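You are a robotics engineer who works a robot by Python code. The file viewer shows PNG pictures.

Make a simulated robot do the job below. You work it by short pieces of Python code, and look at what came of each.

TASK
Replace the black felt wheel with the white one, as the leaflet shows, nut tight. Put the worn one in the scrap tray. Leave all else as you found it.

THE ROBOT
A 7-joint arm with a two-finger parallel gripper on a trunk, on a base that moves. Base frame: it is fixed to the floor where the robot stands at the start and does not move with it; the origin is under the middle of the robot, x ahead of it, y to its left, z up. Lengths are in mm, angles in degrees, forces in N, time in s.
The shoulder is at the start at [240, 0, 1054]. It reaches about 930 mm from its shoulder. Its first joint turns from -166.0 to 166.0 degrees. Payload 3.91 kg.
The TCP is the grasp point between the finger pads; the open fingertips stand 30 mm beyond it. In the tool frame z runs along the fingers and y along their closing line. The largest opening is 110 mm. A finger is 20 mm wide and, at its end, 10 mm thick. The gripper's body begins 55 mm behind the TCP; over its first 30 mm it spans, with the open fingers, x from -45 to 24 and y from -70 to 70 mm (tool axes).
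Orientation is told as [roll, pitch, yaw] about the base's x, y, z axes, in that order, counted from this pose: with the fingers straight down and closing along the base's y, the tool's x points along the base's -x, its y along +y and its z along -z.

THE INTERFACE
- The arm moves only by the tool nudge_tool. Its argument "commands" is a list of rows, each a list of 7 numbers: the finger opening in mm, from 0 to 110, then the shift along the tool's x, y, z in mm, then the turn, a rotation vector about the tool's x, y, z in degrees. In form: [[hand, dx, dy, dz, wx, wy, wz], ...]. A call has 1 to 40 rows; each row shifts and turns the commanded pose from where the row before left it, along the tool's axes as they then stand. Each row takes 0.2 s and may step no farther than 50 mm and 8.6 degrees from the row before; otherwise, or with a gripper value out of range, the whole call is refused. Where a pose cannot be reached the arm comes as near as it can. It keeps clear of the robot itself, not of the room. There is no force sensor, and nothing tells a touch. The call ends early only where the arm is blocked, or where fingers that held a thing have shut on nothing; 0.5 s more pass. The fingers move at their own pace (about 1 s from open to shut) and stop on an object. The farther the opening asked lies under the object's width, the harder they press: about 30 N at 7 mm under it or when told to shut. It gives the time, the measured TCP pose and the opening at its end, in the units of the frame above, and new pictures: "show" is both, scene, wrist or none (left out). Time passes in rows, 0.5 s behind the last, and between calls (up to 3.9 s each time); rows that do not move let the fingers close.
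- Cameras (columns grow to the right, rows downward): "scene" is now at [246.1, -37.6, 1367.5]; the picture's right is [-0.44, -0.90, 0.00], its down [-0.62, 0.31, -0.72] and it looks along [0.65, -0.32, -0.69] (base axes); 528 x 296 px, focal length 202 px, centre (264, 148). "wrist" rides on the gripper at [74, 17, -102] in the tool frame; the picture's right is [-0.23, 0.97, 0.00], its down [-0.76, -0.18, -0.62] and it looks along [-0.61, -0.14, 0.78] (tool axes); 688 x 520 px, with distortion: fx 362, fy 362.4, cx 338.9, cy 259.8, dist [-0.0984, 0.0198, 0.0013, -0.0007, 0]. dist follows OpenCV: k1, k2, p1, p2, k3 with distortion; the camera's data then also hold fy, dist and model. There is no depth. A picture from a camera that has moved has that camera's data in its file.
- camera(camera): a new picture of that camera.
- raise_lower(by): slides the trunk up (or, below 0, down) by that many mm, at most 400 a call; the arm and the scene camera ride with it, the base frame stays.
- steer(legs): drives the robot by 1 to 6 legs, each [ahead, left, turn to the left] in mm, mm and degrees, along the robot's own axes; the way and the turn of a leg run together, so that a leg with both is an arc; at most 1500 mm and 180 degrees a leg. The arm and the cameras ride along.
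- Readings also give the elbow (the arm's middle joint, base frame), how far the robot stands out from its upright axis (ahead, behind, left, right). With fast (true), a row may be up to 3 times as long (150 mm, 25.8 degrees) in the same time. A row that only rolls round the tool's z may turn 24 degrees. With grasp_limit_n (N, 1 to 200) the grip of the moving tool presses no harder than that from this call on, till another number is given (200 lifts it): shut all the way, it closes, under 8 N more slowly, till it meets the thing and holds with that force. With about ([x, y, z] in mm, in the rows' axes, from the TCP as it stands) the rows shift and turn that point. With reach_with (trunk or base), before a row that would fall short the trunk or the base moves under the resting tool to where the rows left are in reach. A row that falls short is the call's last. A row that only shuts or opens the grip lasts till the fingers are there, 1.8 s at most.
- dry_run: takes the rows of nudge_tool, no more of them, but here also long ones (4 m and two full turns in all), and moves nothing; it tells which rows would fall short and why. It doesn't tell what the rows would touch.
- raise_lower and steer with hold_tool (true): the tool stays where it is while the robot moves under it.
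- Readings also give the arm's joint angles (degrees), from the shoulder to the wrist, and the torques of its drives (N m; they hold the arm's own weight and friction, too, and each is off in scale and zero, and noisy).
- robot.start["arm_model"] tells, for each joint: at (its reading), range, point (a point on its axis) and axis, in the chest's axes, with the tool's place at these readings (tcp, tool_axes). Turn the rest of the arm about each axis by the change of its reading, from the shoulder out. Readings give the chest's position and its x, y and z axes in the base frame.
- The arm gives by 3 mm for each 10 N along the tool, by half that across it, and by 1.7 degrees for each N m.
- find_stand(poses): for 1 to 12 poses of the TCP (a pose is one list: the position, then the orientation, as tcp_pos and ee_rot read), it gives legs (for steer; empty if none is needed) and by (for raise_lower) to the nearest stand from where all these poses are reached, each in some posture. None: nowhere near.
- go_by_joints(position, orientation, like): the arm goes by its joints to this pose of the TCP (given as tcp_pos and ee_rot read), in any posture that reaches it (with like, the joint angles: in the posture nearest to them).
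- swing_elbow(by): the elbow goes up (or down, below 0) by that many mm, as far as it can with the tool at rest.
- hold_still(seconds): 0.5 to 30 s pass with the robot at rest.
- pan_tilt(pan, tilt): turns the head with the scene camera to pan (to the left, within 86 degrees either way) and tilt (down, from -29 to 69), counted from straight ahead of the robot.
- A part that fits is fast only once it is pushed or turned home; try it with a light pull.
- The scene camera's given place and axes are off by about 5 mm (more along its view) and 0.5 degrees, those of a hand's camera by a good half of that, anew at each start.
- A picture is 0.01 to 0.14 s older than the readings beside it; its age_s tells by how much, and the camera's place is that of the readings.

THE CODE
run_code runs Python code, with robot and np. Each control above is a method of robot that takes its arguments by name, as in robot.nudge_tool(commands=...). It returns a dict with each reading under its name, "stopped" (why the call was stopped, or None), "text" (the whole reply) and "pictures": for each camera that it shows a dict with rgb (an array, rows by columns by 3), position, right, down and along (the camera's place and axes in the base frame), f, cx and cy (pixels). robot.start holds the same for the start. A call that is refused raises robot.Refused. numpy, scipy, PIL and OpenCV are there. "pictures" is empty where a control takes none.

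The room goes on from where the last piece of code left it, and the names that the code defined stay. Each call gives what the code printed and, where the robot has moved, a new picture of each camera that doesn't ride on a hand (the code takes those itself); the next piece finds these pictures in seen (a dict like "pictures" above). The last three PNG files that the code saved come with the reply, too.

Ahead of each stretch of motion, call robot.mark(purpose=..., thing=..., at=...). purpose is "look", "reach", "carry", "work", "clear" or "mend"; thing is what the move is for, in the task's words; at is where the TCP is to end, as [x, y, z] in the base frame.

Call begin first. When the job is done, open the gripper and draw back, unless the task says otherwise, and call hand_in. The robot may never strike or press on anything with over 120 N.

Request:
begin()

```text
The code runs in /workdir/runs/start0.
time: 0.0
tcp_pos: [533.5, 152.5, 1108.8]
ee_rot: [0.1, 0.0, 0.1]
finger_gap: 110.1
joint angles: [35.2, 104.1, -53.8, 120.0, -57.6, 112.0, -84.2]
joint torques: [-0.01, 13.04, 6.3, -4.0, -0.06, 0.02, 0.03]
elbow: [540.5, -174.7, 1162.0]
trunk travel left (down, up): [-569.0, 113.0]
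robot x, y, heading: [0.9, 0.5, -0.4]
stands out: [616.0, 340.0, 340.0, 340.0]
chest position: [140.3, 0.7, 1055.6]
chest axes: [[1.0, 0.0, 0.0], [0.0, 1.0, 0.0], [0.0, 0.0, 1.0]]
head pan, tilt: [-26.3, 43.8]
at 0 s; pictures: scene
```

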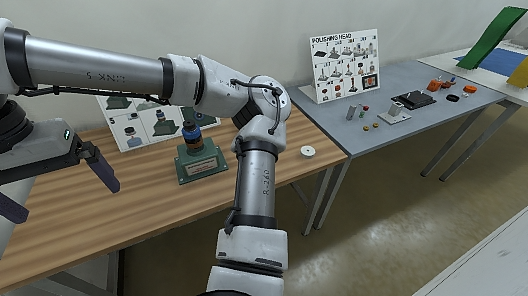

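```python
from PIL import Image
import cv2, json
print({k:v for k,v in robot.start.items() if k not in('pictures',)})
def save(p,name,s=1):
    im=Image.fromarray(p['rgb'])
    if s!=1: im=im.resize((int(im.width*s),int(im.height*s)),Image.LANCZOS)
    im.save(name)
r=robot.camera(camera='scene'); S0=r['pictures']['scene']; save(S0,'s.png',3)
r=robot.camera(camera='wrist'); W0=r['pictures']['wrist']; save(W0,'w.png',2)
print({k:v for k,v in W0.items() if k!='rgb'})
print({k:v for k,v in S0.items() if k!='rgb'})
```

```text
{'stopped': None, 'text': 'time: 0.0\ntcp_pos: [533.5, 152.5, 1108.8]\nee_rot: [0.1, 0.0, 0.1]\nfinger_gap: 110.1\njoint angles: [35.2, 104.1, -53.8, 120.0, -57.6, 112.0, -84.2]\njoint torques: [-0.01, 13.04, 6.3, -4.0, -0.06, 0.02, 0.03]\nelbow: [540.5, -174.7, 1162.0]\ntrunk travel left (down, up): [-569.0, 113.0]\nrobot x, y, heading: [0.9, 0.5, -0.4]\nstands out: [616.0, 340.0, 340.0, 340.0]\nchest position: [140.3, 0.7, 1055.6]\nchest axes: [[1.0, 0.0, 0.0], [0.0, 1.0, 0.0], [0.0, 0.0, 1.0]]\nhead pan, tilt: [-26.3, 43.8]', 'time': 0.0, 'tcp_pos': [533.5, 152.5, 1108.8], 'ee_rot': [0.1, 0.0, 0.1], 'finger_gap': 110.1, 'joint angles': [35.2, 104.1, -53.8, 120.0, -57.6, 112.0, -84.2], 'joint torques': [-0.01, 13.04, 6.3, -4.0, -0.06, 0.02, 0.03], 'elbow': [540.5, -174.7, 1162.0], 'trunk travel left (down, up)': [-569.0, 113.0], 'robot x, y, heading': [0.9, 0.5, -0.4], 'stands out': [616.0, 340.0, 340.0, 340.0], 'chest position': [140.3, 0.7, 1055.6], 'chest axes': [[1.0, 0.0, 0.0], [0.0, 1.0, 0.0], [0.0, 0.0, 1.0]], 'head pan, tilt': [-26.3, 43.8], 'arm_model': {'at': [35.22, 104.08, -53.84, 119.95, -57.63, 111.99, -84.19], 'range': [[-164.0, 164.0], [-66.0, 124.0], [-147.0, 147.0], [2.0, 147.0], [-164.0, 164.0], [-115.0, 115.0], [-172.0, 172.0]],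 'point': [[100.0, 0.0, 100.0], [100.0, 0.0, 0.0], [185.6, -60.4, 26.3], [397.6, -175.2, 107.8], [417.1, -72.9, 168.4], [394.1, 152.9, 260.1], [394.1, 152.9, 190.1]], 'axis': [[0.0, 0.0, -1.0], [-0.5767, -0.817, 0.0], [0.7924, -0.5593, 0.2433], [-0.5007, -0.3688, 0.7831], [-0.0938, 0.9225, 0.3744], [-0.9949, -0.1012, 0.0], [0.0, 0.0, -1.0]], 'slides': [False, False, False, False, False, False, False], 'tcp': [394.1, 152.9, 55.1], 'tool_axes': [[-1.0, 0.0, 0.0], [0.0, 1.0, 0.0], [0.0, 0.0, -1.0]]}}
{'position': array([ 460.7,  169.2, 1211. ]), 'right': array([2.285e-01, 9.735e-01, 2.000e-04]), 'down': array([ 0.762 , -0.179 ,  0.6223]), 'along': array([ 0.6059, -0.1421, -0.7827]), 'f': 362.0, 'cx': 338.9, 'cy': 259.8, 'fy': 362.4, 'dist': array([-0.0984,  0.0198,  0.0013, -0.0007,  0.    ]), 'model': 'radial', 'age_s': 0.045}
{'position': array([ 246.1,  -37.6, 1367.5]), 'right': array([-0.4433, -0.8964,  0.    ]), 'down': array([-0.6202,  0.3068, -0.722 ]), 'along': array([ 0.6471, -0.3201, -0.6919]), 'f': 202.3, 'cx': 264.0, 'cy': 148.0, 'age_s': 0.023}
at 0 s; pictures: s.png, w.png
```

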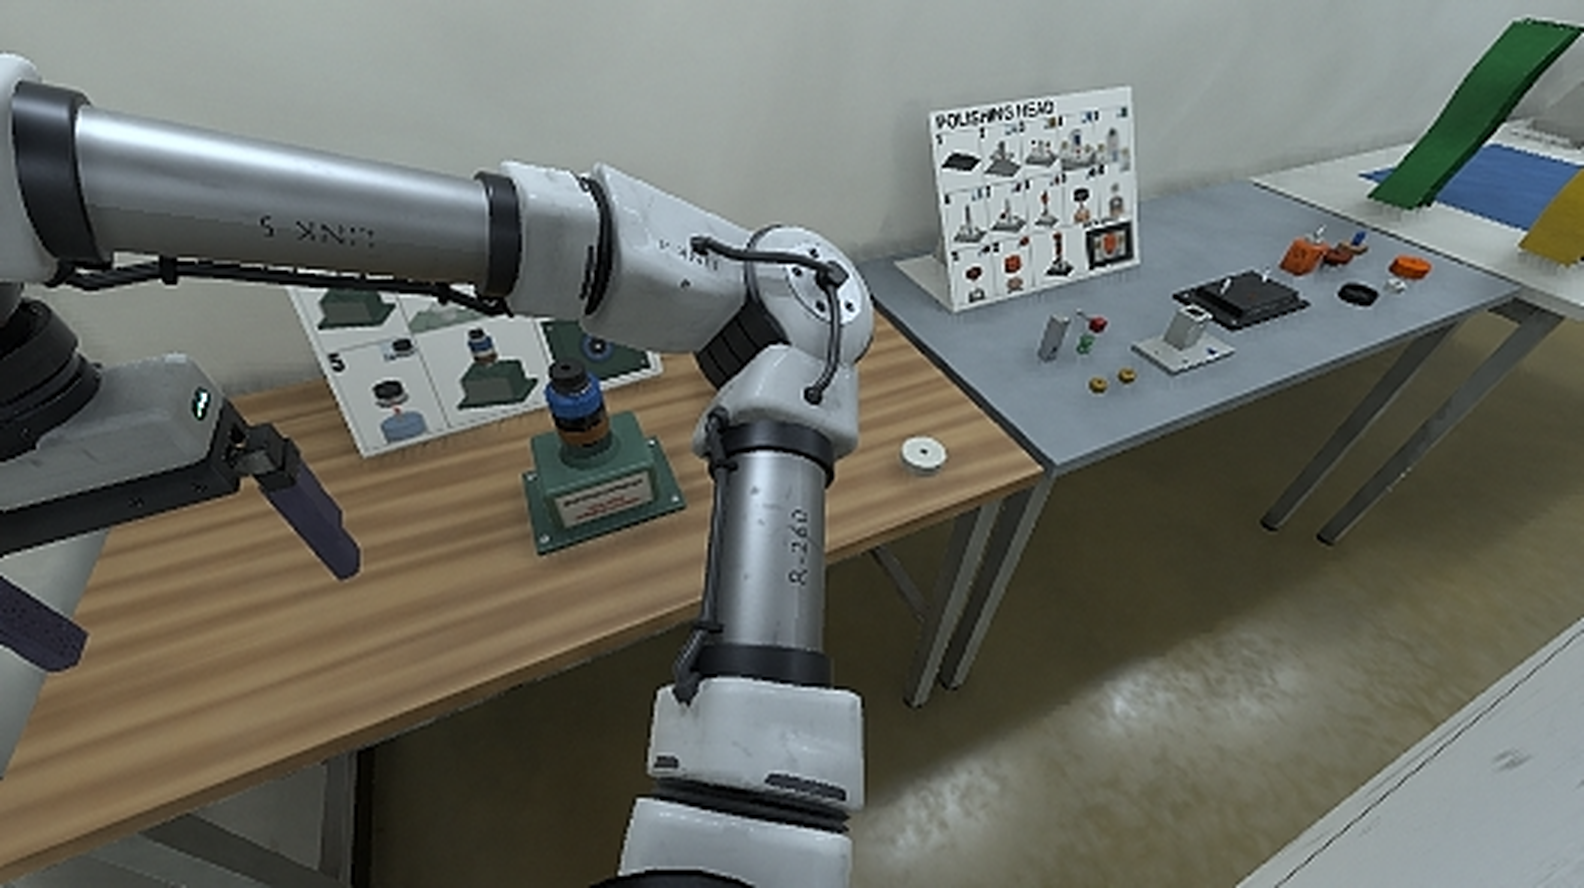

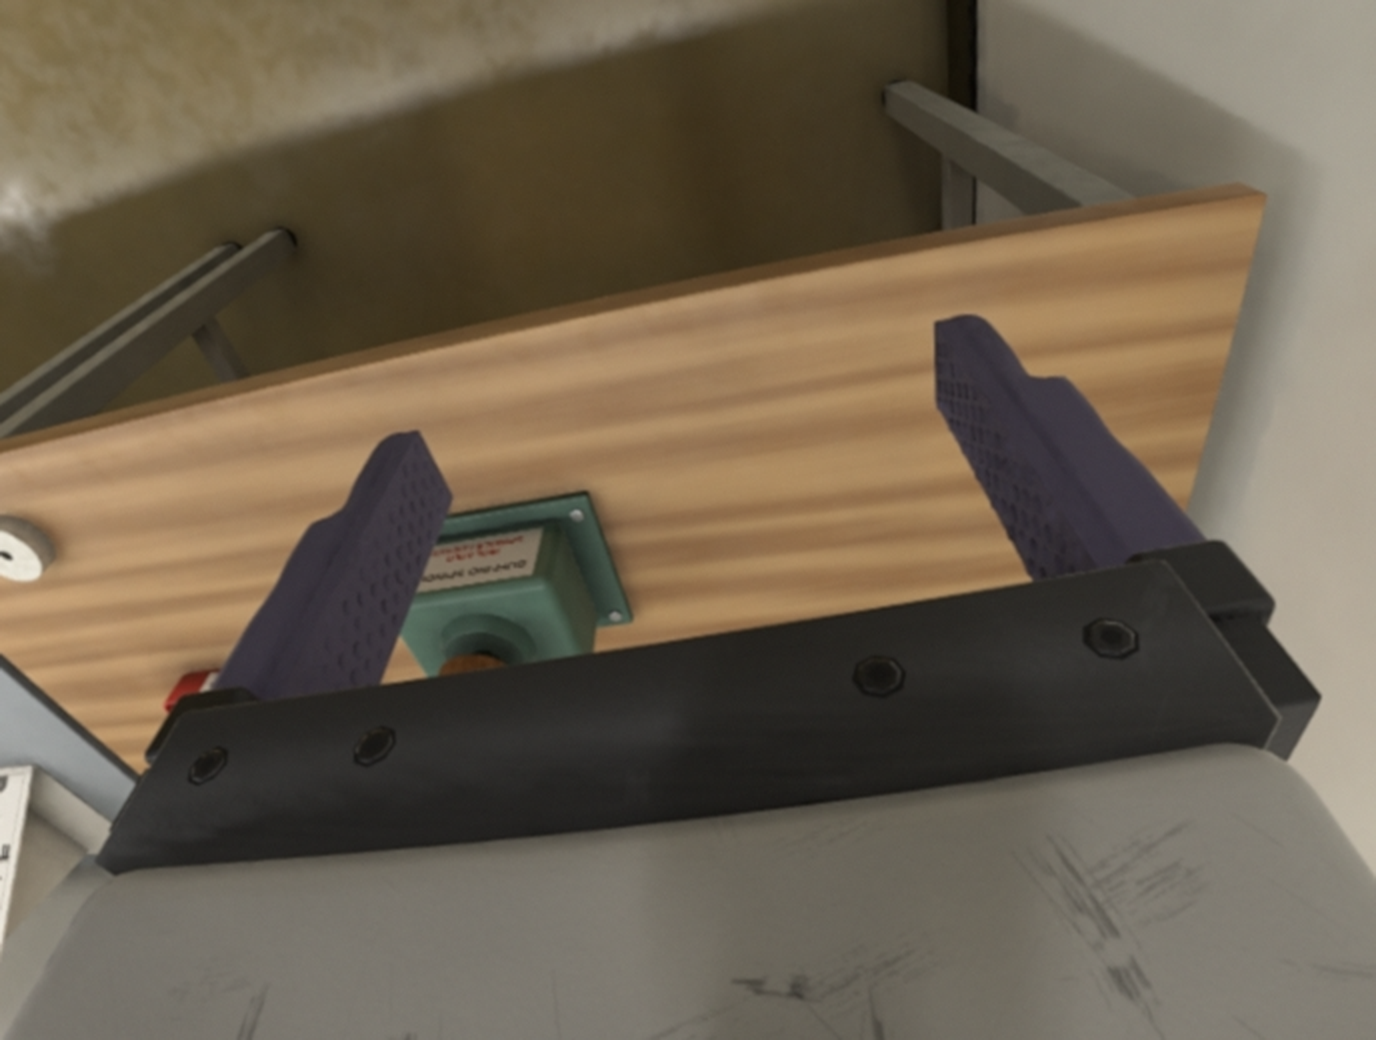

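```python
from scipy.spatial.transform import Rotation as Rot
def ray(p,u,v):
    if 'dist' in p:
        K=np.array([[p['f'],0,p['cx']],[0,p['fy'],p['cy']],[0,0,1]])
        x,y=cv2.undistortPointsIter(np.array([[[u,v]]],float),K,np.array(p['dist'],float),None,None,(3,100,1e-9))[0,0]
    else:
        x=(u-p['cx'])/p['f']; y=(v-p['cy'])/p['f']
    d=np.array(p['along'])+x*np.array(p['right'])+y*np.array(p['down'])
    return np.array(p['position'],float),d/np.linalg.norm(d)
def proj(p,X):
    X=np.atleast_2d(np.array(X,float))-p['position']
    R=np.array([p['right'],p['down'],p['along']])
    c=X@R.T
    if 'dist' in p:
        K=np.array([[p['f'],0,p['cx']],[0,p['fy'],p['cy']],[0,0,1]])
        return cv2.projectPoints(c,np.zeros(3),np.zeros(3),K,np.array(p['dist'],float))[0].reshape(-1,2)
    return np.c_[p['cx']+p['f']*c[:,0]/c[:,2],p['cy']+p['f']*c[:,1]/c[:,2]]
def tri(*obs):
    A=np.zeros((3,3));b=np.zeros(3);rs=[]
    for p,u,v in obs:
        o,d=ray(p,u,v);M=np.eye(3)-np.outer(d,d);A+=M;b+=M@o;rs.append((o,M))
    X=np.linalg.solve(A,b)
    return X.round(1),[round(float(np.linalg.norm(M@(X-o))),1) for o,M in rs]
def onz(p,u,v,z):
    o,d=ray(p,u,v);return (o+d*(z-o[2])/d[2]).round(1)
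print(tri((S0,543/3,541/3),(W0,576/2,515/2)))
print(tri((S0,531/3,478/3),(W0,615/2,616/2)))
print(tri((S0,924/3,452/3),(W0,5/2,555/2)))
def crop(p,box,name,s=6,rot=False):
    im=Image.fromarray(p['rgb']).crop(box)
    im=im.resize((int(im.width*s),int(im.height*s)),Image.BICUBIC)
    if rot: im=im.rotate(180)
    im.save(name)
crop(S0,(90,85,250,195),'c.png',8)
```

```text
(array([748. ,  28.7, 813. ]), [0.4, 0.4])
(array([855.8,  25.3, 810.2]), [0.9, 0.9])
(array([ 688.7, -454. ,  796.8]), [0.9, 0.9])
at 0 s; pictures: c.png
```

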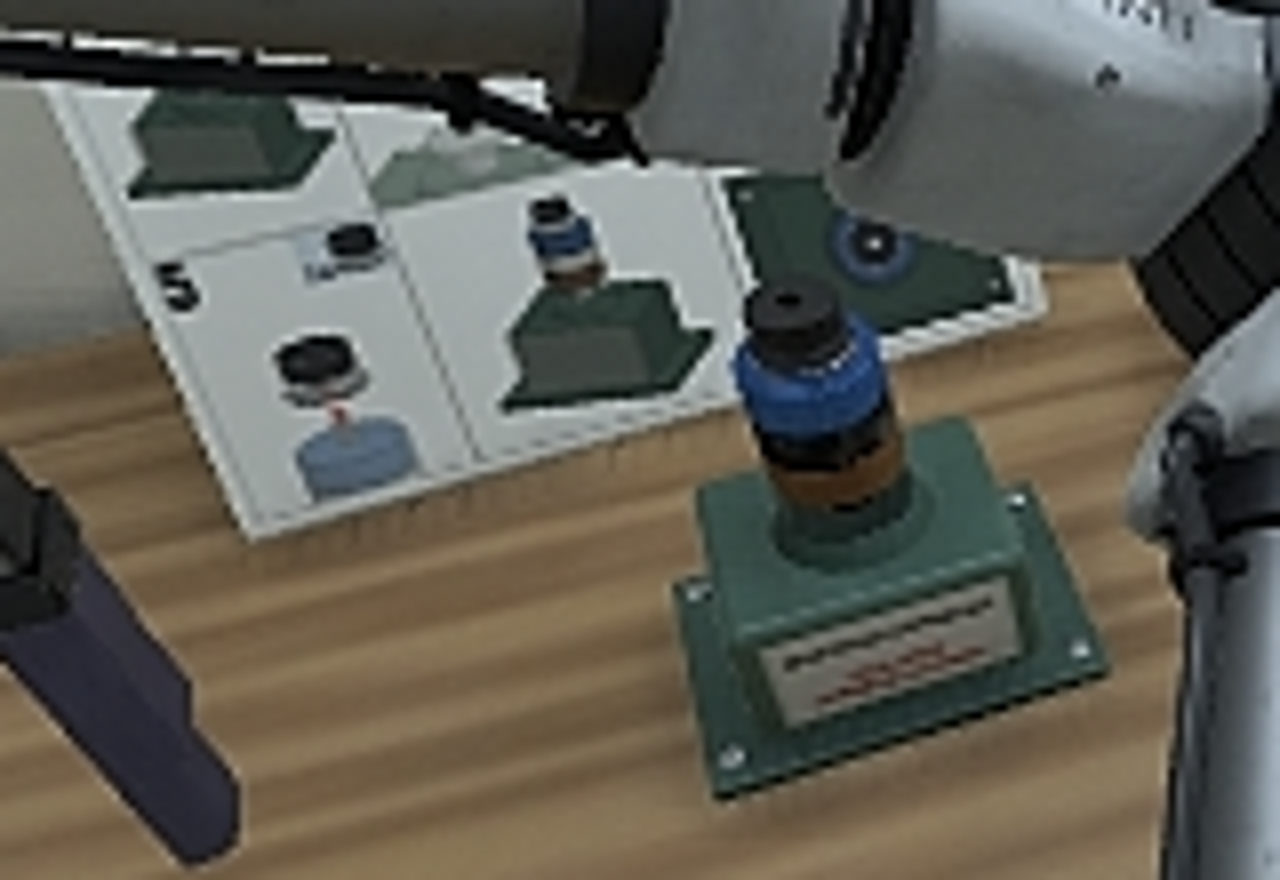

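```python
for n,(u,v) in dict(bl=(121.3,152.3),br=(221,124),tc=(349,157),plate_fl=(179.5,185),plate_fr=(229,169)).items(): print(n,onz(S0,u,v,795))
print('screw fr',onz(S0,225,166,812),'br',onz(S0,217.3,147.3,812))
for z in (950,970,990,1010): print(onz(S0,188.6,122.3,z))
print('red',onz(W0,85,345,810))
R0=np.diag([-1.,1,-1])
def Rof(rpy): return Rot.from_euler('xyz',rpy,degrees=True).as_matrix()@R0
def rpyof(R): return Rot.from_matrix(R@R0.T).as_euler('xyz',degrees=True)
last=robot.start
def st(r):
    global last
    last=r
    print('t',r['time'],'tcp',r['tcp_pos'],'rot',r['ee_rot'],'gap',r['finger_gap'],'stop',r['stopped'])
    print('   q',r['joint angles'],'tq',r['joint torques'],'elbow',r['elbow'],'chest',r['chest position'])
def rows_from(poses,p0,Rc):
    rows=[];p=np.array(p0,float);R=Rc.copy()
    for g,pp,RR in poses:
        d=R.T@(np.array(pp)-p); w=Rot.from_matrix(R.T@RR).as_rotvec(degrees=True)
        rows.append([float(g),*map(float,d),*map(float,w)]); p=np.array(pp,float);R=RR
    return rows
def fakecam(p,R):
    c=dict(W0); c['position']=np.array(p)+R@np.array([74,17,-102.])
    Rs=Rof(robot.start['ee_rot'])
    for k in('right','down','along'): c[k]=R@Rs.T@W0[k]
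    return c
print(robot.find_stand(poses=[[800,-60,980,0,0,0],[800,-60,1100,0,0,0],[690,-450,825,0,0,0],[900,-350,850,0,0,0],[750,150,825,0,0,0]])['text'])
```

```text
bl [1012.4  220.4  795. ]
br [1015.6 -194.3  795. ]
tc [ 588.7 -577.7  795. ]
plate_fl [745.6  39.1 795. ]
plate_fr [ 738.4 -137.   795. ]
screw fr [ 743.7 -125.8  812. ] br [ 851.7 -129.6  812. ]
[866. -55. 950.]
[836.3 -54.1 970. ]
[806.6 -53.3 990. ]
[ 776.9  -52.5 1010. ]
red [ 859.2 -407.6  810. ]
legs: [[150.0, -75.0, 0.0]]
by: 0.0
at 0 s; pictures: scene
```

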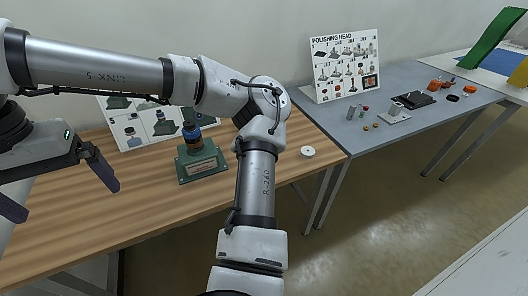

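```python
for z in (0,700,800,900): print(z,onz(S0,412,295,z),onz(S0,527,207,z))
print('edge',onz(S0,0,288,795),onz(S0,200,211,795),onz(W0,632,98,795))
print('legs',onz(S0,305,235,0),onz(W0,447,48,0),onz(W0,142,120,0))
AM=robot.start['arm_model']
def fk(q,chest,cax=np.eye(3)):
    T=np.eye(4);pts=[]
    for i in range(7):
        a=np.array(AM['axis'][i]);a=a/np.linalg.norm(a);p=np.array(AM['point'][i])
        pts.append((T@np.r_[p,1])[:3])
        R=Rot.from_rotvec(a*np.radians(q[i]-AM['at'][i])).as_matrix()
        M=np.eye(4);M[:3,:3]=R;M[:3,3]=p-R@p;T=T@M
    C=np.array(cax).T
    return C@(T@np.r_[AM['tcp'],1])[:3]+chest, C@T[:3,:3]@np.array(AM['tool_axes']).T, [C@p+chest for p in pts]
print(fk(AM['at'],np.array(robot.start['chest position']))[0])
# predicted view of leaflet
L=[[1012,220,795],[1015,-194,795],[1090,220,1090],[1090,-194,1090],[800,-50,995],[755,-50,840],[900,-350,810]]
for p,rpy in [([790,50,1090],[0,-45,0]),([800,70,1060],[0,-55,0]),([780,50,1070],[0,-50,0])]:
    c=fakecam(p,Rof(rpy));print(p,rpy,c['position'].round(),Rof(rpy)[:,2].round(2));print(proj(c,L).round().tolist())
```

```text
0 [ 102.4 -884.     0. ] [   79.3 -2152.9     0. ]
700 [ 175.9 -450.7  700. ] [  164.7 -1070.1   700. ]
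800 [ 186.4 -388.8  800. ] [ 176.9 -915.4  800. ]
900 [ 197. -327.  900.] [ 189.1 -760.8  900. ]
edge [628.7 472.7 795. ] [ 6.172e+02 -7.000e-01  7.950e+02] [627.7 477.4 795. ]
legs [ 642.5 -542.1    0. ] [680.3 452.2   0. ] [ 657.7 -560.3    0. ]
[ 534.4  153.6 1110.7]
[790, 50, 1090] [0, -45, 0] [ 666.   67. 1110.] [ 0.71  0.   -0.71]
[[484.0, -23.0], [137.0, 75.0], [530.0, 255.0], [193.0, 314.0], [108.0, 97.0], [-4.0, -300.0], [-67.0, 70.0]]
[800, 70, 1060] [0, -55, 0] [ 674.   87. 1058.] [ 0.82  0.   -0.57]
[[474.0, -73.0], [85.0, 48.0], [510.0, 239.0], [173.0, 300.0], [34.0, 150.0], [-650.0, -917.0], [-176.0, 50.0]]
[780, 50, 1070] [0, -50, 0] [ 654.   67. 1079.] [ 0.77  0.   -0.64]
[[487.0, -34.0], [129.0, 69.0], [525.0, 250.0], [196.0, 308.0], [115.0, 135.0], [-38.0, -307.0], [-85.0, 71.0]]
at 0 s; pictures: none, as the robot has not moved
```

```python
robot.mark(purpose='reach',thing='nut on the spindle',at=[684,52,1109])
r=robot.steer(legs=[[150,-100,0]]);st(r);print(r['robot x, y, heading'])
S1=r['pictures']['scene'];save(S1,'s.png',3)
W1=robot.camera(camera='wrist')['pictures']['wrist'];crop(W1,(0,0,688,400),'w.png',2,True)
for p,rpy in [([800,20,1100],[0,-35,0]),([800,20,1100],[0,-35,-10]),([810,20,1090],[0,-38,0])]:
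    c=fakecam(p,Rof(rpy));print(p,rpy,c['position'].round(),Rof(rpy)[:,2].round(2));print(proj(c,L).round().tolist())
```

```text
t 1.8 tcp [680.9, 52.8, 1108.9] rot [0.1, 0.0, 0.1] gap 110.1 stop None
   q [35.2, 104.1, -53.8, 120.0, -57.6, 112.0, -84.2] tq [-0.22, 13.21, 6.14, -3.99, -0.03, 0.07, -0.02] elbow [686.1, -271.6, 1162.4] chest [287.0, -98.9, 1053.6]
[144.8, -101.7, -0.0]
[800, 20, 1100] [0, -35, 0] [ 681.   37. 1141.] [ 0.57  0.   -0.82]
[[509.0, 22.0], [179.0, 107.0], [569.0, 286.0], [213.0, 344.0], [172.0, 73.0], [135.0, -202.0], [-5.0, 92.0]]
[800, 20, 1100] [0, -35, -10] [ 686.   57. 1141.] [ 0.56 -0.1  -0.82]
[[549.0, -14.0], [220.0, 115.0], [633.0, 269.0], [264.0, 339.0], [188.0, 89.0], [141.0, -162.0], [60.0, 120.0]]
[810, 20, 1090] [0, -38, 0] [ 689.   37. 1125.] [ 0.62  0.   -0.79]
[[515.0, 2.0], [167.0, 94.0], [572.0, 280.0], [208.0, 339.0], [151.0, 67.0], [88.0, -279.0], [-30.0, 80.0]]
at 2 s; pictures: scene, s.png, w.png
```

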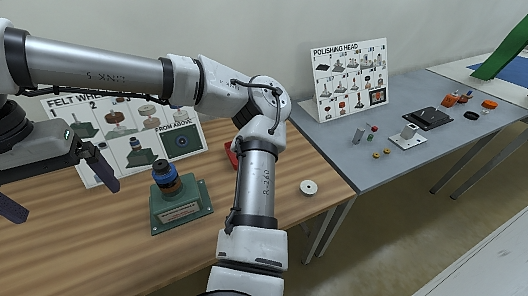

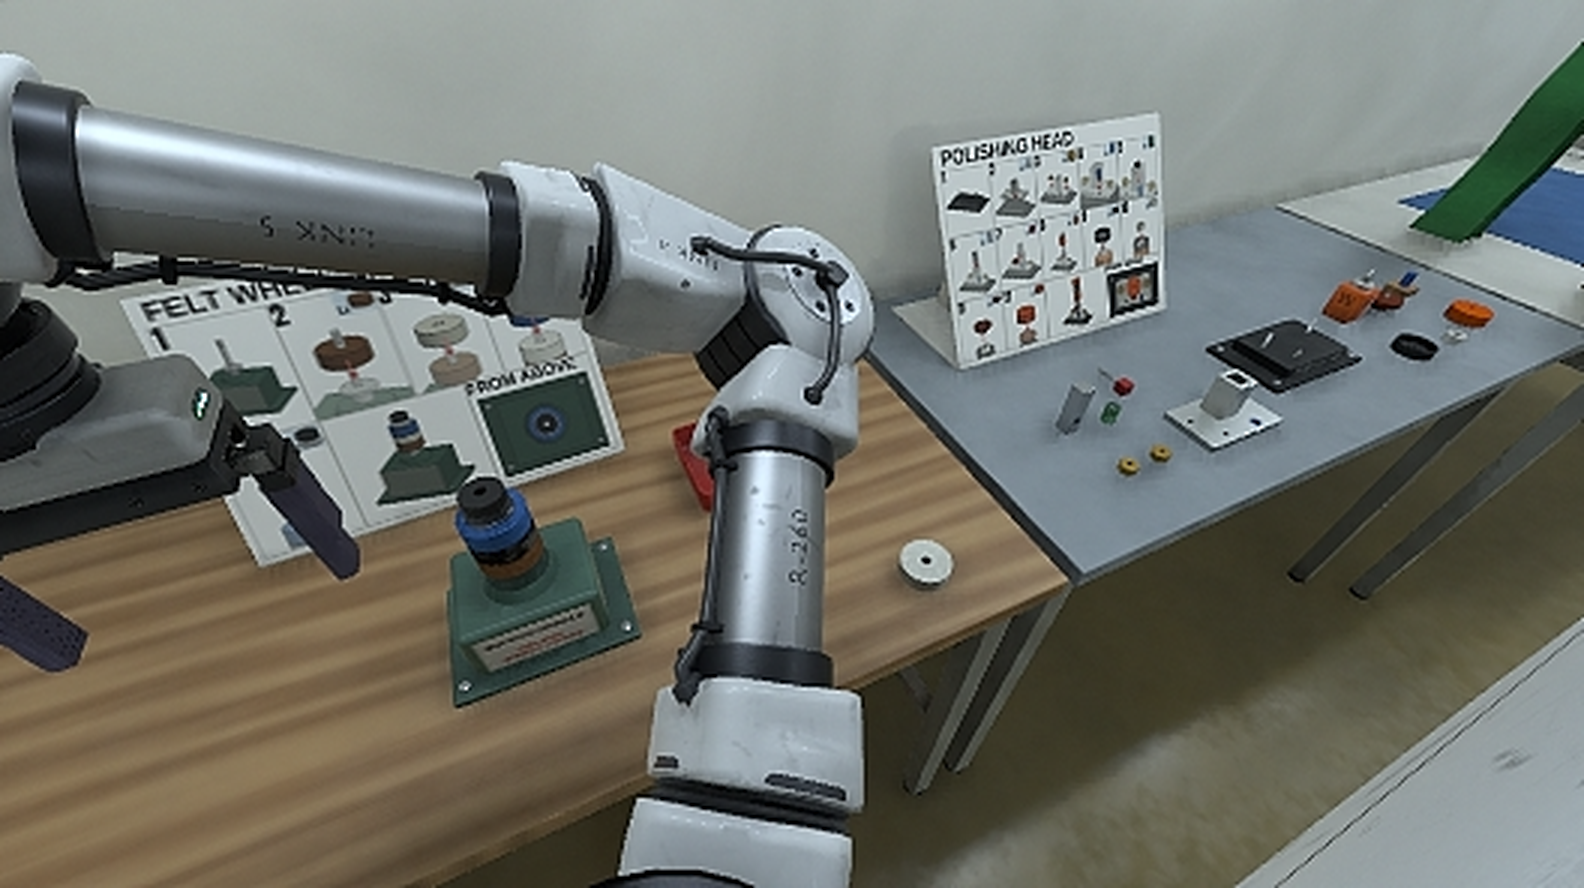

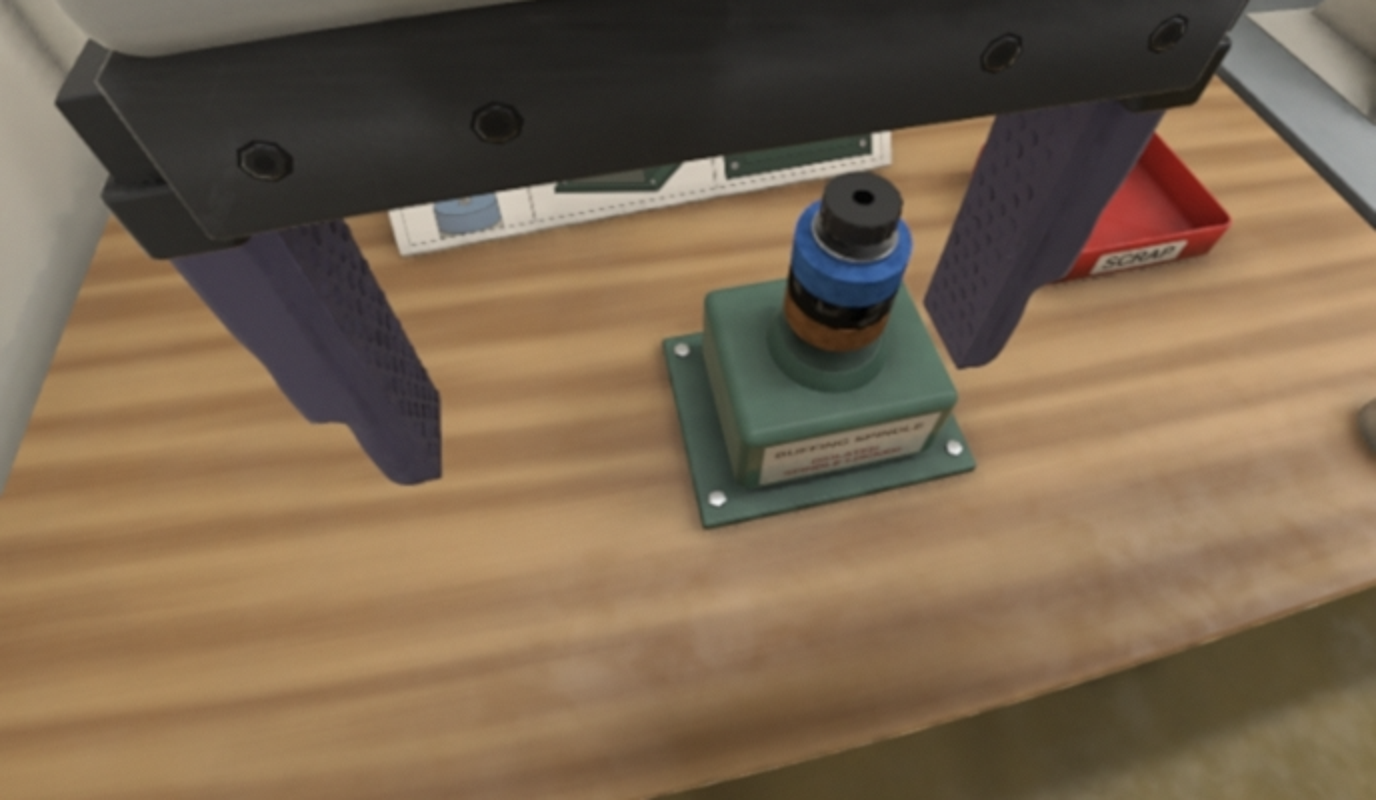

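```python
def w(u,v): return 688-u/2-0.5,400-v/2-0.5
print('nut top',tri((S0,188.2,121.9),(S1,481/3-.5,490/3-.5),(W1,*w(863,197))))
print('screw fl',tri((S0,543/3-.5,541/3-.5),(S1,464/3-.5,686/3-.5),(W1,*w(717,498)),(W0,576/2-.5,515/2-.5)))
print('white',tri((S0,924/3-.5,452/3-.5),(S1,926/3-.5,560/3-.5),(W0,5/2-.5,555/2-.5)))
print('leaf bl',tri((S0,121,152),(S1,260/3-.5,566/3-.5),(W1,*w(401,255))))
print('leaf br',tri((S0,220.5,123.5),(S1,624/3-.5,450/3-.5),(W1,*w(891,164))))
for x in (1050,1080,1110):
    o,d=ray(S1,121/3,297/3);print(o+d*(x-o[0])/d[0])
crop(S1,(35,90,215,195),'c.png',8)
from scipy.spatial.transform import Slerp
from scipy.interpolate import CubicSpline
CMD=[np.array(last['tcp_pos'],float),Rof(last['ee_rot']),110.]
def plan(wps,step=40,astep=7.5,blend=35,rollstep=20,minn=2):
    # wps: list of (pos,R,gap); polyline with rounded corners, eased at both ends
    P=[CMD[0]]+[np.array(a[0],float) for a in wps]; Rs=[CMD[1]]+[a[1] for a in wps]; G=[CMD[2]]+[a[2] for a in wps]
    n=len(wps); dense=[]
    Ls=[np.linalg.norm(P[i+1]-P[i]) for i in range(n)]
    def at(i,f):
        rv=Rot.from_matrix(Rs[i].T@Rs[i+1]).as_rotvec()
        return P[i]+(P[i+1]-P[i])*f, Rs[i]@Rot.from_rotvec(rv*f).as_matrix(), G[i]+(G[i+1]-G[i])*f
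    bl=blend if hasattr(blend,'__len__') else [blend]*(n-1)
    B=[0]+[min(bl[i-1],Ls[i-1]*(0.95 if i==1 else .5),Ls[i]*(0.95 if i==n-1 else .5)) for i in range(1,n)]+[0]
    for i in range(n):
        for f in np.linspace(0,1,200,endpoint=False):
            p,R,g=at(i,f); s=f*Ls[i]; k=None
            if B[i]>0 and s<B[i]: k=i;t=0.5+0.5*s/B[i]
            elif B[i+1]>0 and Ls[i]-s<B[i+1]: k=i+1;t=0.5-0.5*(Ls[i]-s)/B[i+1]
            if k is not None:
                a=P[k]+(P[k-1]-P[k])/Ls[k-1]*B[k]; b=P[k]+(P[k+1]-P[k])/Ls[k]*B[k]
                p=(1-t)**2*a+2*t*(1-t)*P[k]+t*t*b
            dense.append((g,p,R))
    dense.append((G[-1],P[-1],Rs[-1]))
    c=[0]
    for a,b in zip(dense[:-1],dense[1:]):
        c.append(c[-1]+max(np.linalg.norm(a[1]-b[1])/step,np.degrees(Rot.from_matrix(a[2].T@b[2]).magnitude())/astep,1e-6))
    c=np.array(c);N=max(minn,int(np.ceil(c[-1]+1.0)))
    wts=np.ones(N)
    if N>2: wts[0]=wts[-1]=0.5
    ss=np.cumsum(wts)/wts.sum()*c[-1]
    out=[dense[min(len(dense)-1,int(np.searchsorted(c,s)))] for s in ss]; out[-1]=dense[-1]
    return out
def run(poses,show='wrist',dry=False,**kw):
    rows=rows_from(poses,CMD[0],CMD[1])
    if dry:
        r=robot.dry_run(commands=rows);print(len(rows),r['text']);return r
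    r=robot.nudge_tool(commands=rows,show=show,**kw)
    CMD[0]=np.array(poses[-1][1],float);CMD[1]=poses[-1][2];CMD[2]=poses[-1][0]
    st(r);print('   err',(np.array(r['tcp_pos'])-CMD[0]).round(1),Rot.from_matrix(Rof(r['ee_rot'])@CMD[1].T).as_rotvec(degrees=True).round(2))
    if r['stopped']: print(r['text'])
    return r
run(plan([([800,10,1100],Rof([0,-33,0]),110)]),dry=True)
```

```text
nut top (array([813.4, -53.2, 986.8]), [0.6, 2.8, 3.1])
screw fl (array([756.6,  26.5, 808.2]), [4.4, 3.2, 4.6, 4.7])
white (array([ 688.2, -450.6,  800.4]), [0.2, 1.6, 1.4])
leaf bl (array([983.4, 206.5, 821. ]), [4.4, 5.2, 4.5])
leaf br (array([1012.4, -191.7,  800.5]), [0.4, 2.6, 3.0])
[1050.          166.66193498 1103.63603787]
[1080.          180.56575532 1091.58284843]
[1110.          194.46957565 1079.529659  ]
6 every row is in reach
at 2 s; pictures: scene, c.png
```

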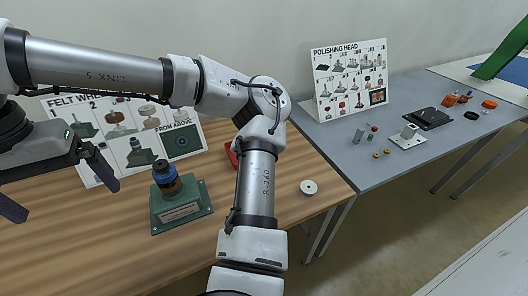

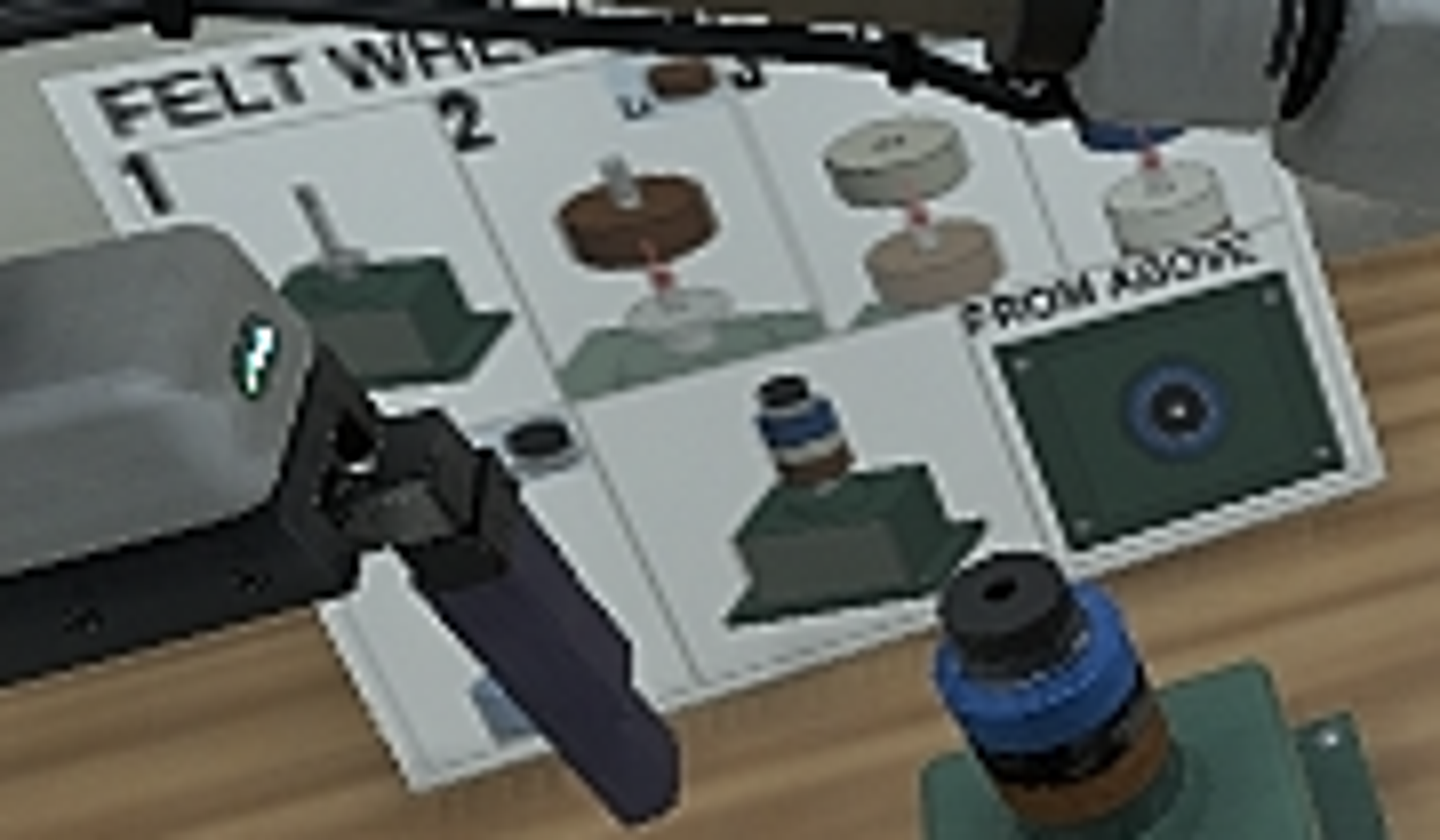

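```python
robot.mark(purpose='look',thing='leaflet',at=[790,-40,1085])
r=run(plan([([790,-40,1085],Rof([0,-34,0]),110)]),show='both')
W2=robot.camera(camera='wrist')['pictures']['wrist'];S2=r['pictures']['scene']
crop(W2,(0,0,688,400),'w.png',2.5,True);save(S2,'s.png',3)
```

```text
t 4.2 tcp [789.3, -38.8, 1084.3] rot [0.0, -34.0, 0.1] gap 110.1 stop None
   q [59.3, 105.1, -58.7, 132.3, -90.8, 94.1, -104.1] tq [-0.25, 12.42, 6.49, -4.19, -0.73, -0.19, 0.05] elbow [586.9, -378.3, 1165.4] chest [287.3, -99.0, 1053.5]
   err [-0.7  1.2 -0.7] [-0.   0.   0.1]
at 4 s; pictures: scene, w.png, s.png
```

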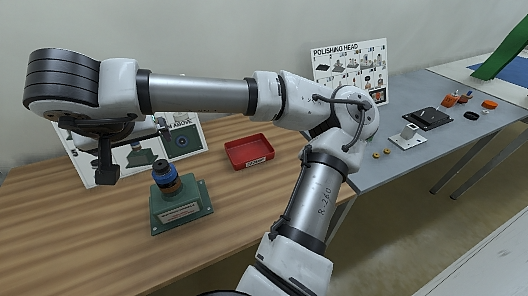

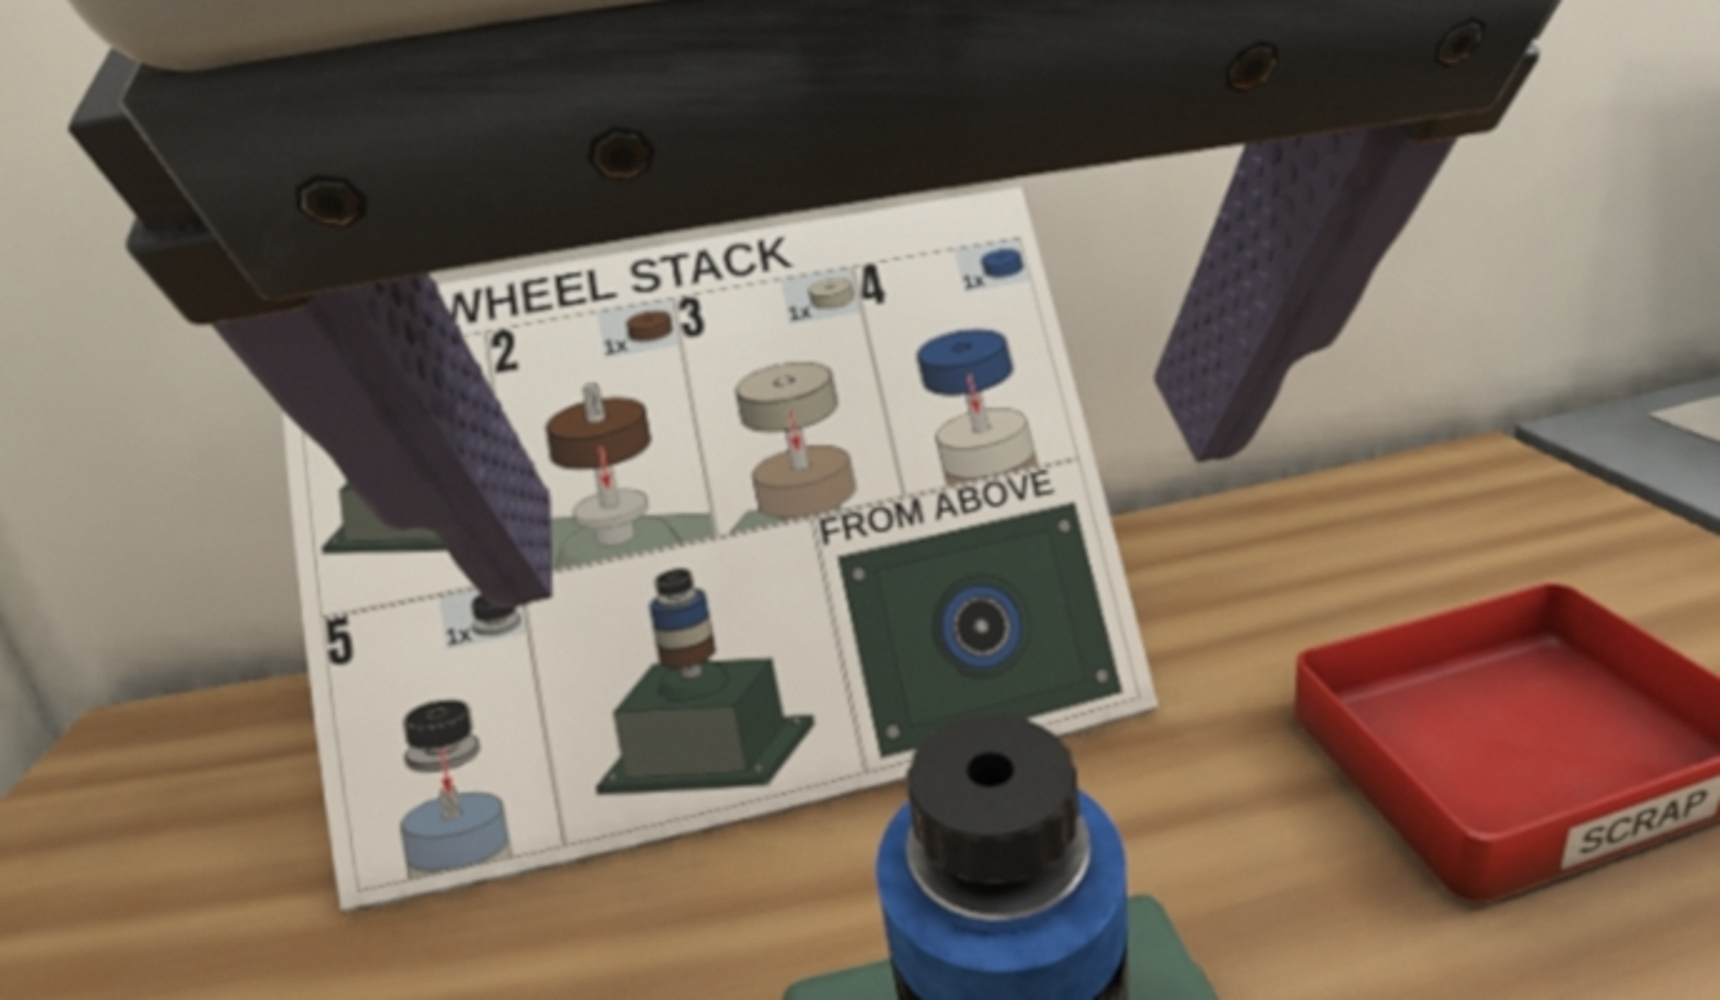

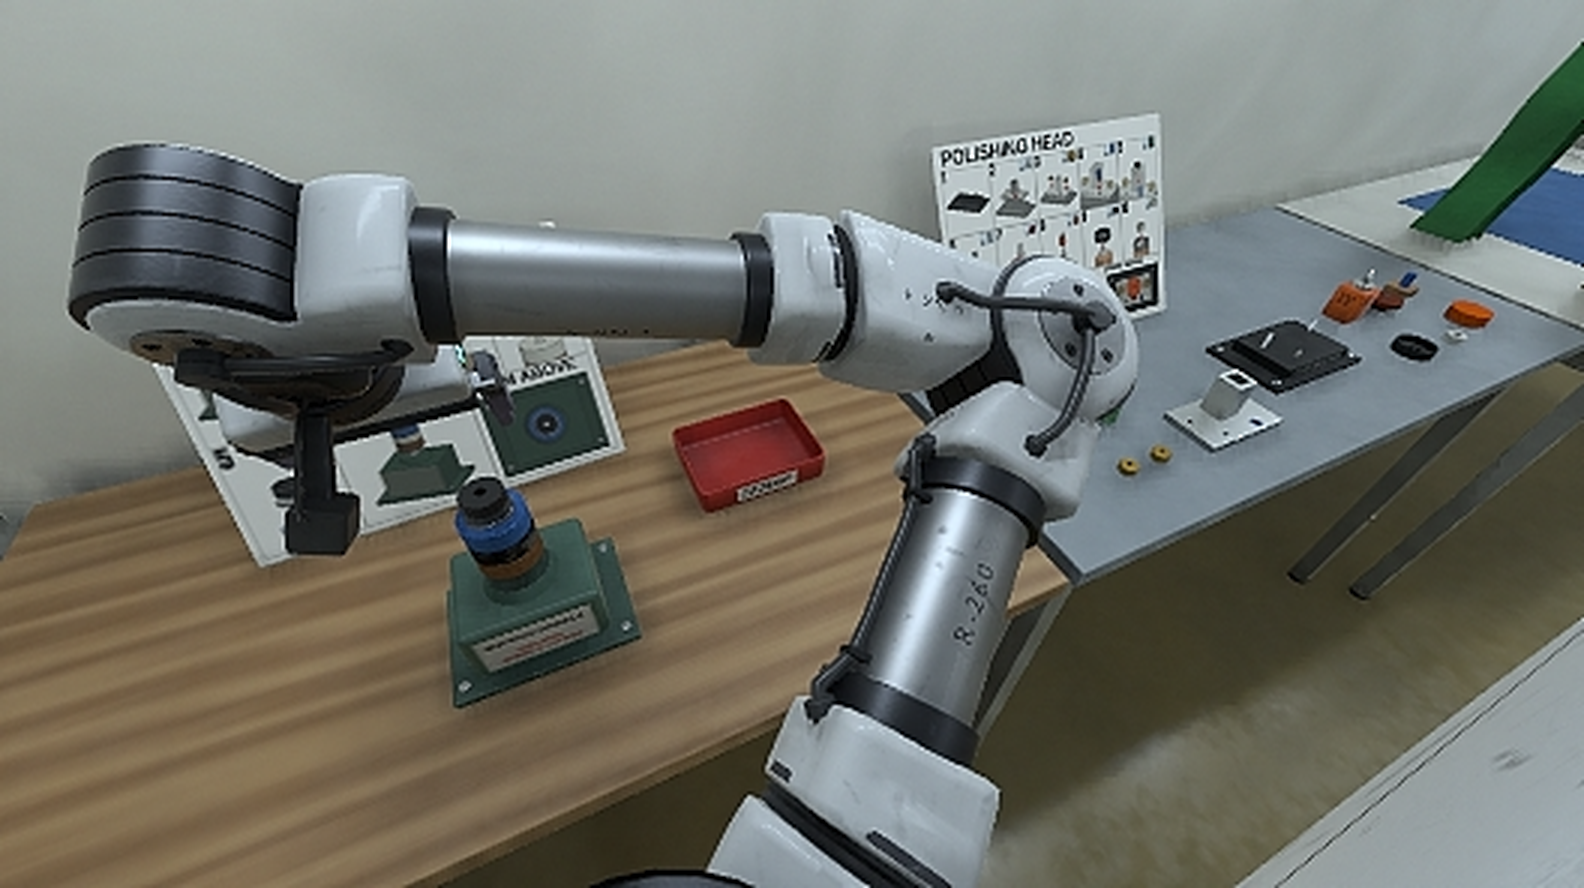

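```python
from PIL import ImageDraw
def zoom(p,box,name,s=8,circles=(),pts=(),gamma=1.0,grid=10):
    a=(255*(p['rgb']/255.)**gamma).astype(np.uint8)
    im=Image.fromarray(a).crop(box); im=im.resize((int(im.width*s),int(im.height*s)),Image.BICUBIC)
    d=ImageDraw.Draw(im)
    f=lambda u,v:((u-box[0]+.5)*s,(v-box[1]+.5)*s)
    for u in range(-(-box[0]//grid)*grid,box[2],grid):
        x,_=f(u,0);d.line([(x,0),(x,8)],fill='yellow');d.text((x+2,8),str(u),fill='yellow')
    for v in range(-(-box[1]//grid)*grid,box[3],grid):
        _,y=f(0,v);d.line([(0,y),(8,y)],fill='yellow');d.text((10,y-5),str(v),fill='yellow')
    for c in circles:
        t=np.linspace(0,2*np.pi,72,endpoint=False);X=np.c_[c[0]+c[3]*np.cos(t),c[1]+c[3]*np.sin(t),np.full(72,c[2])]
        for u,v in proj(p,X):
            x,y=f(u,v);d.ellipse([x-1,y-1,x+1,y+1],fill=c[4] if len(c)>4 else 'red')
    for X in pts:
        x,y=f(*proj(p,X)[0]);d.line([(x-6,y),(x+6,y)],fill='lime');d.line([(x,y-6),(x,y+6)],fill='lime')
    im.save(name)
zoom(W2,(220,0,360,130),'a.png',8,gamma=.6)
zoom(W1,(200,190,330,325),'b.png',8,gamma=.6)
crop(W2,(350,30,560,200),'c.png',7,True)
```

```text
at 4 s; pictures: a.png, b.png, c.png
```

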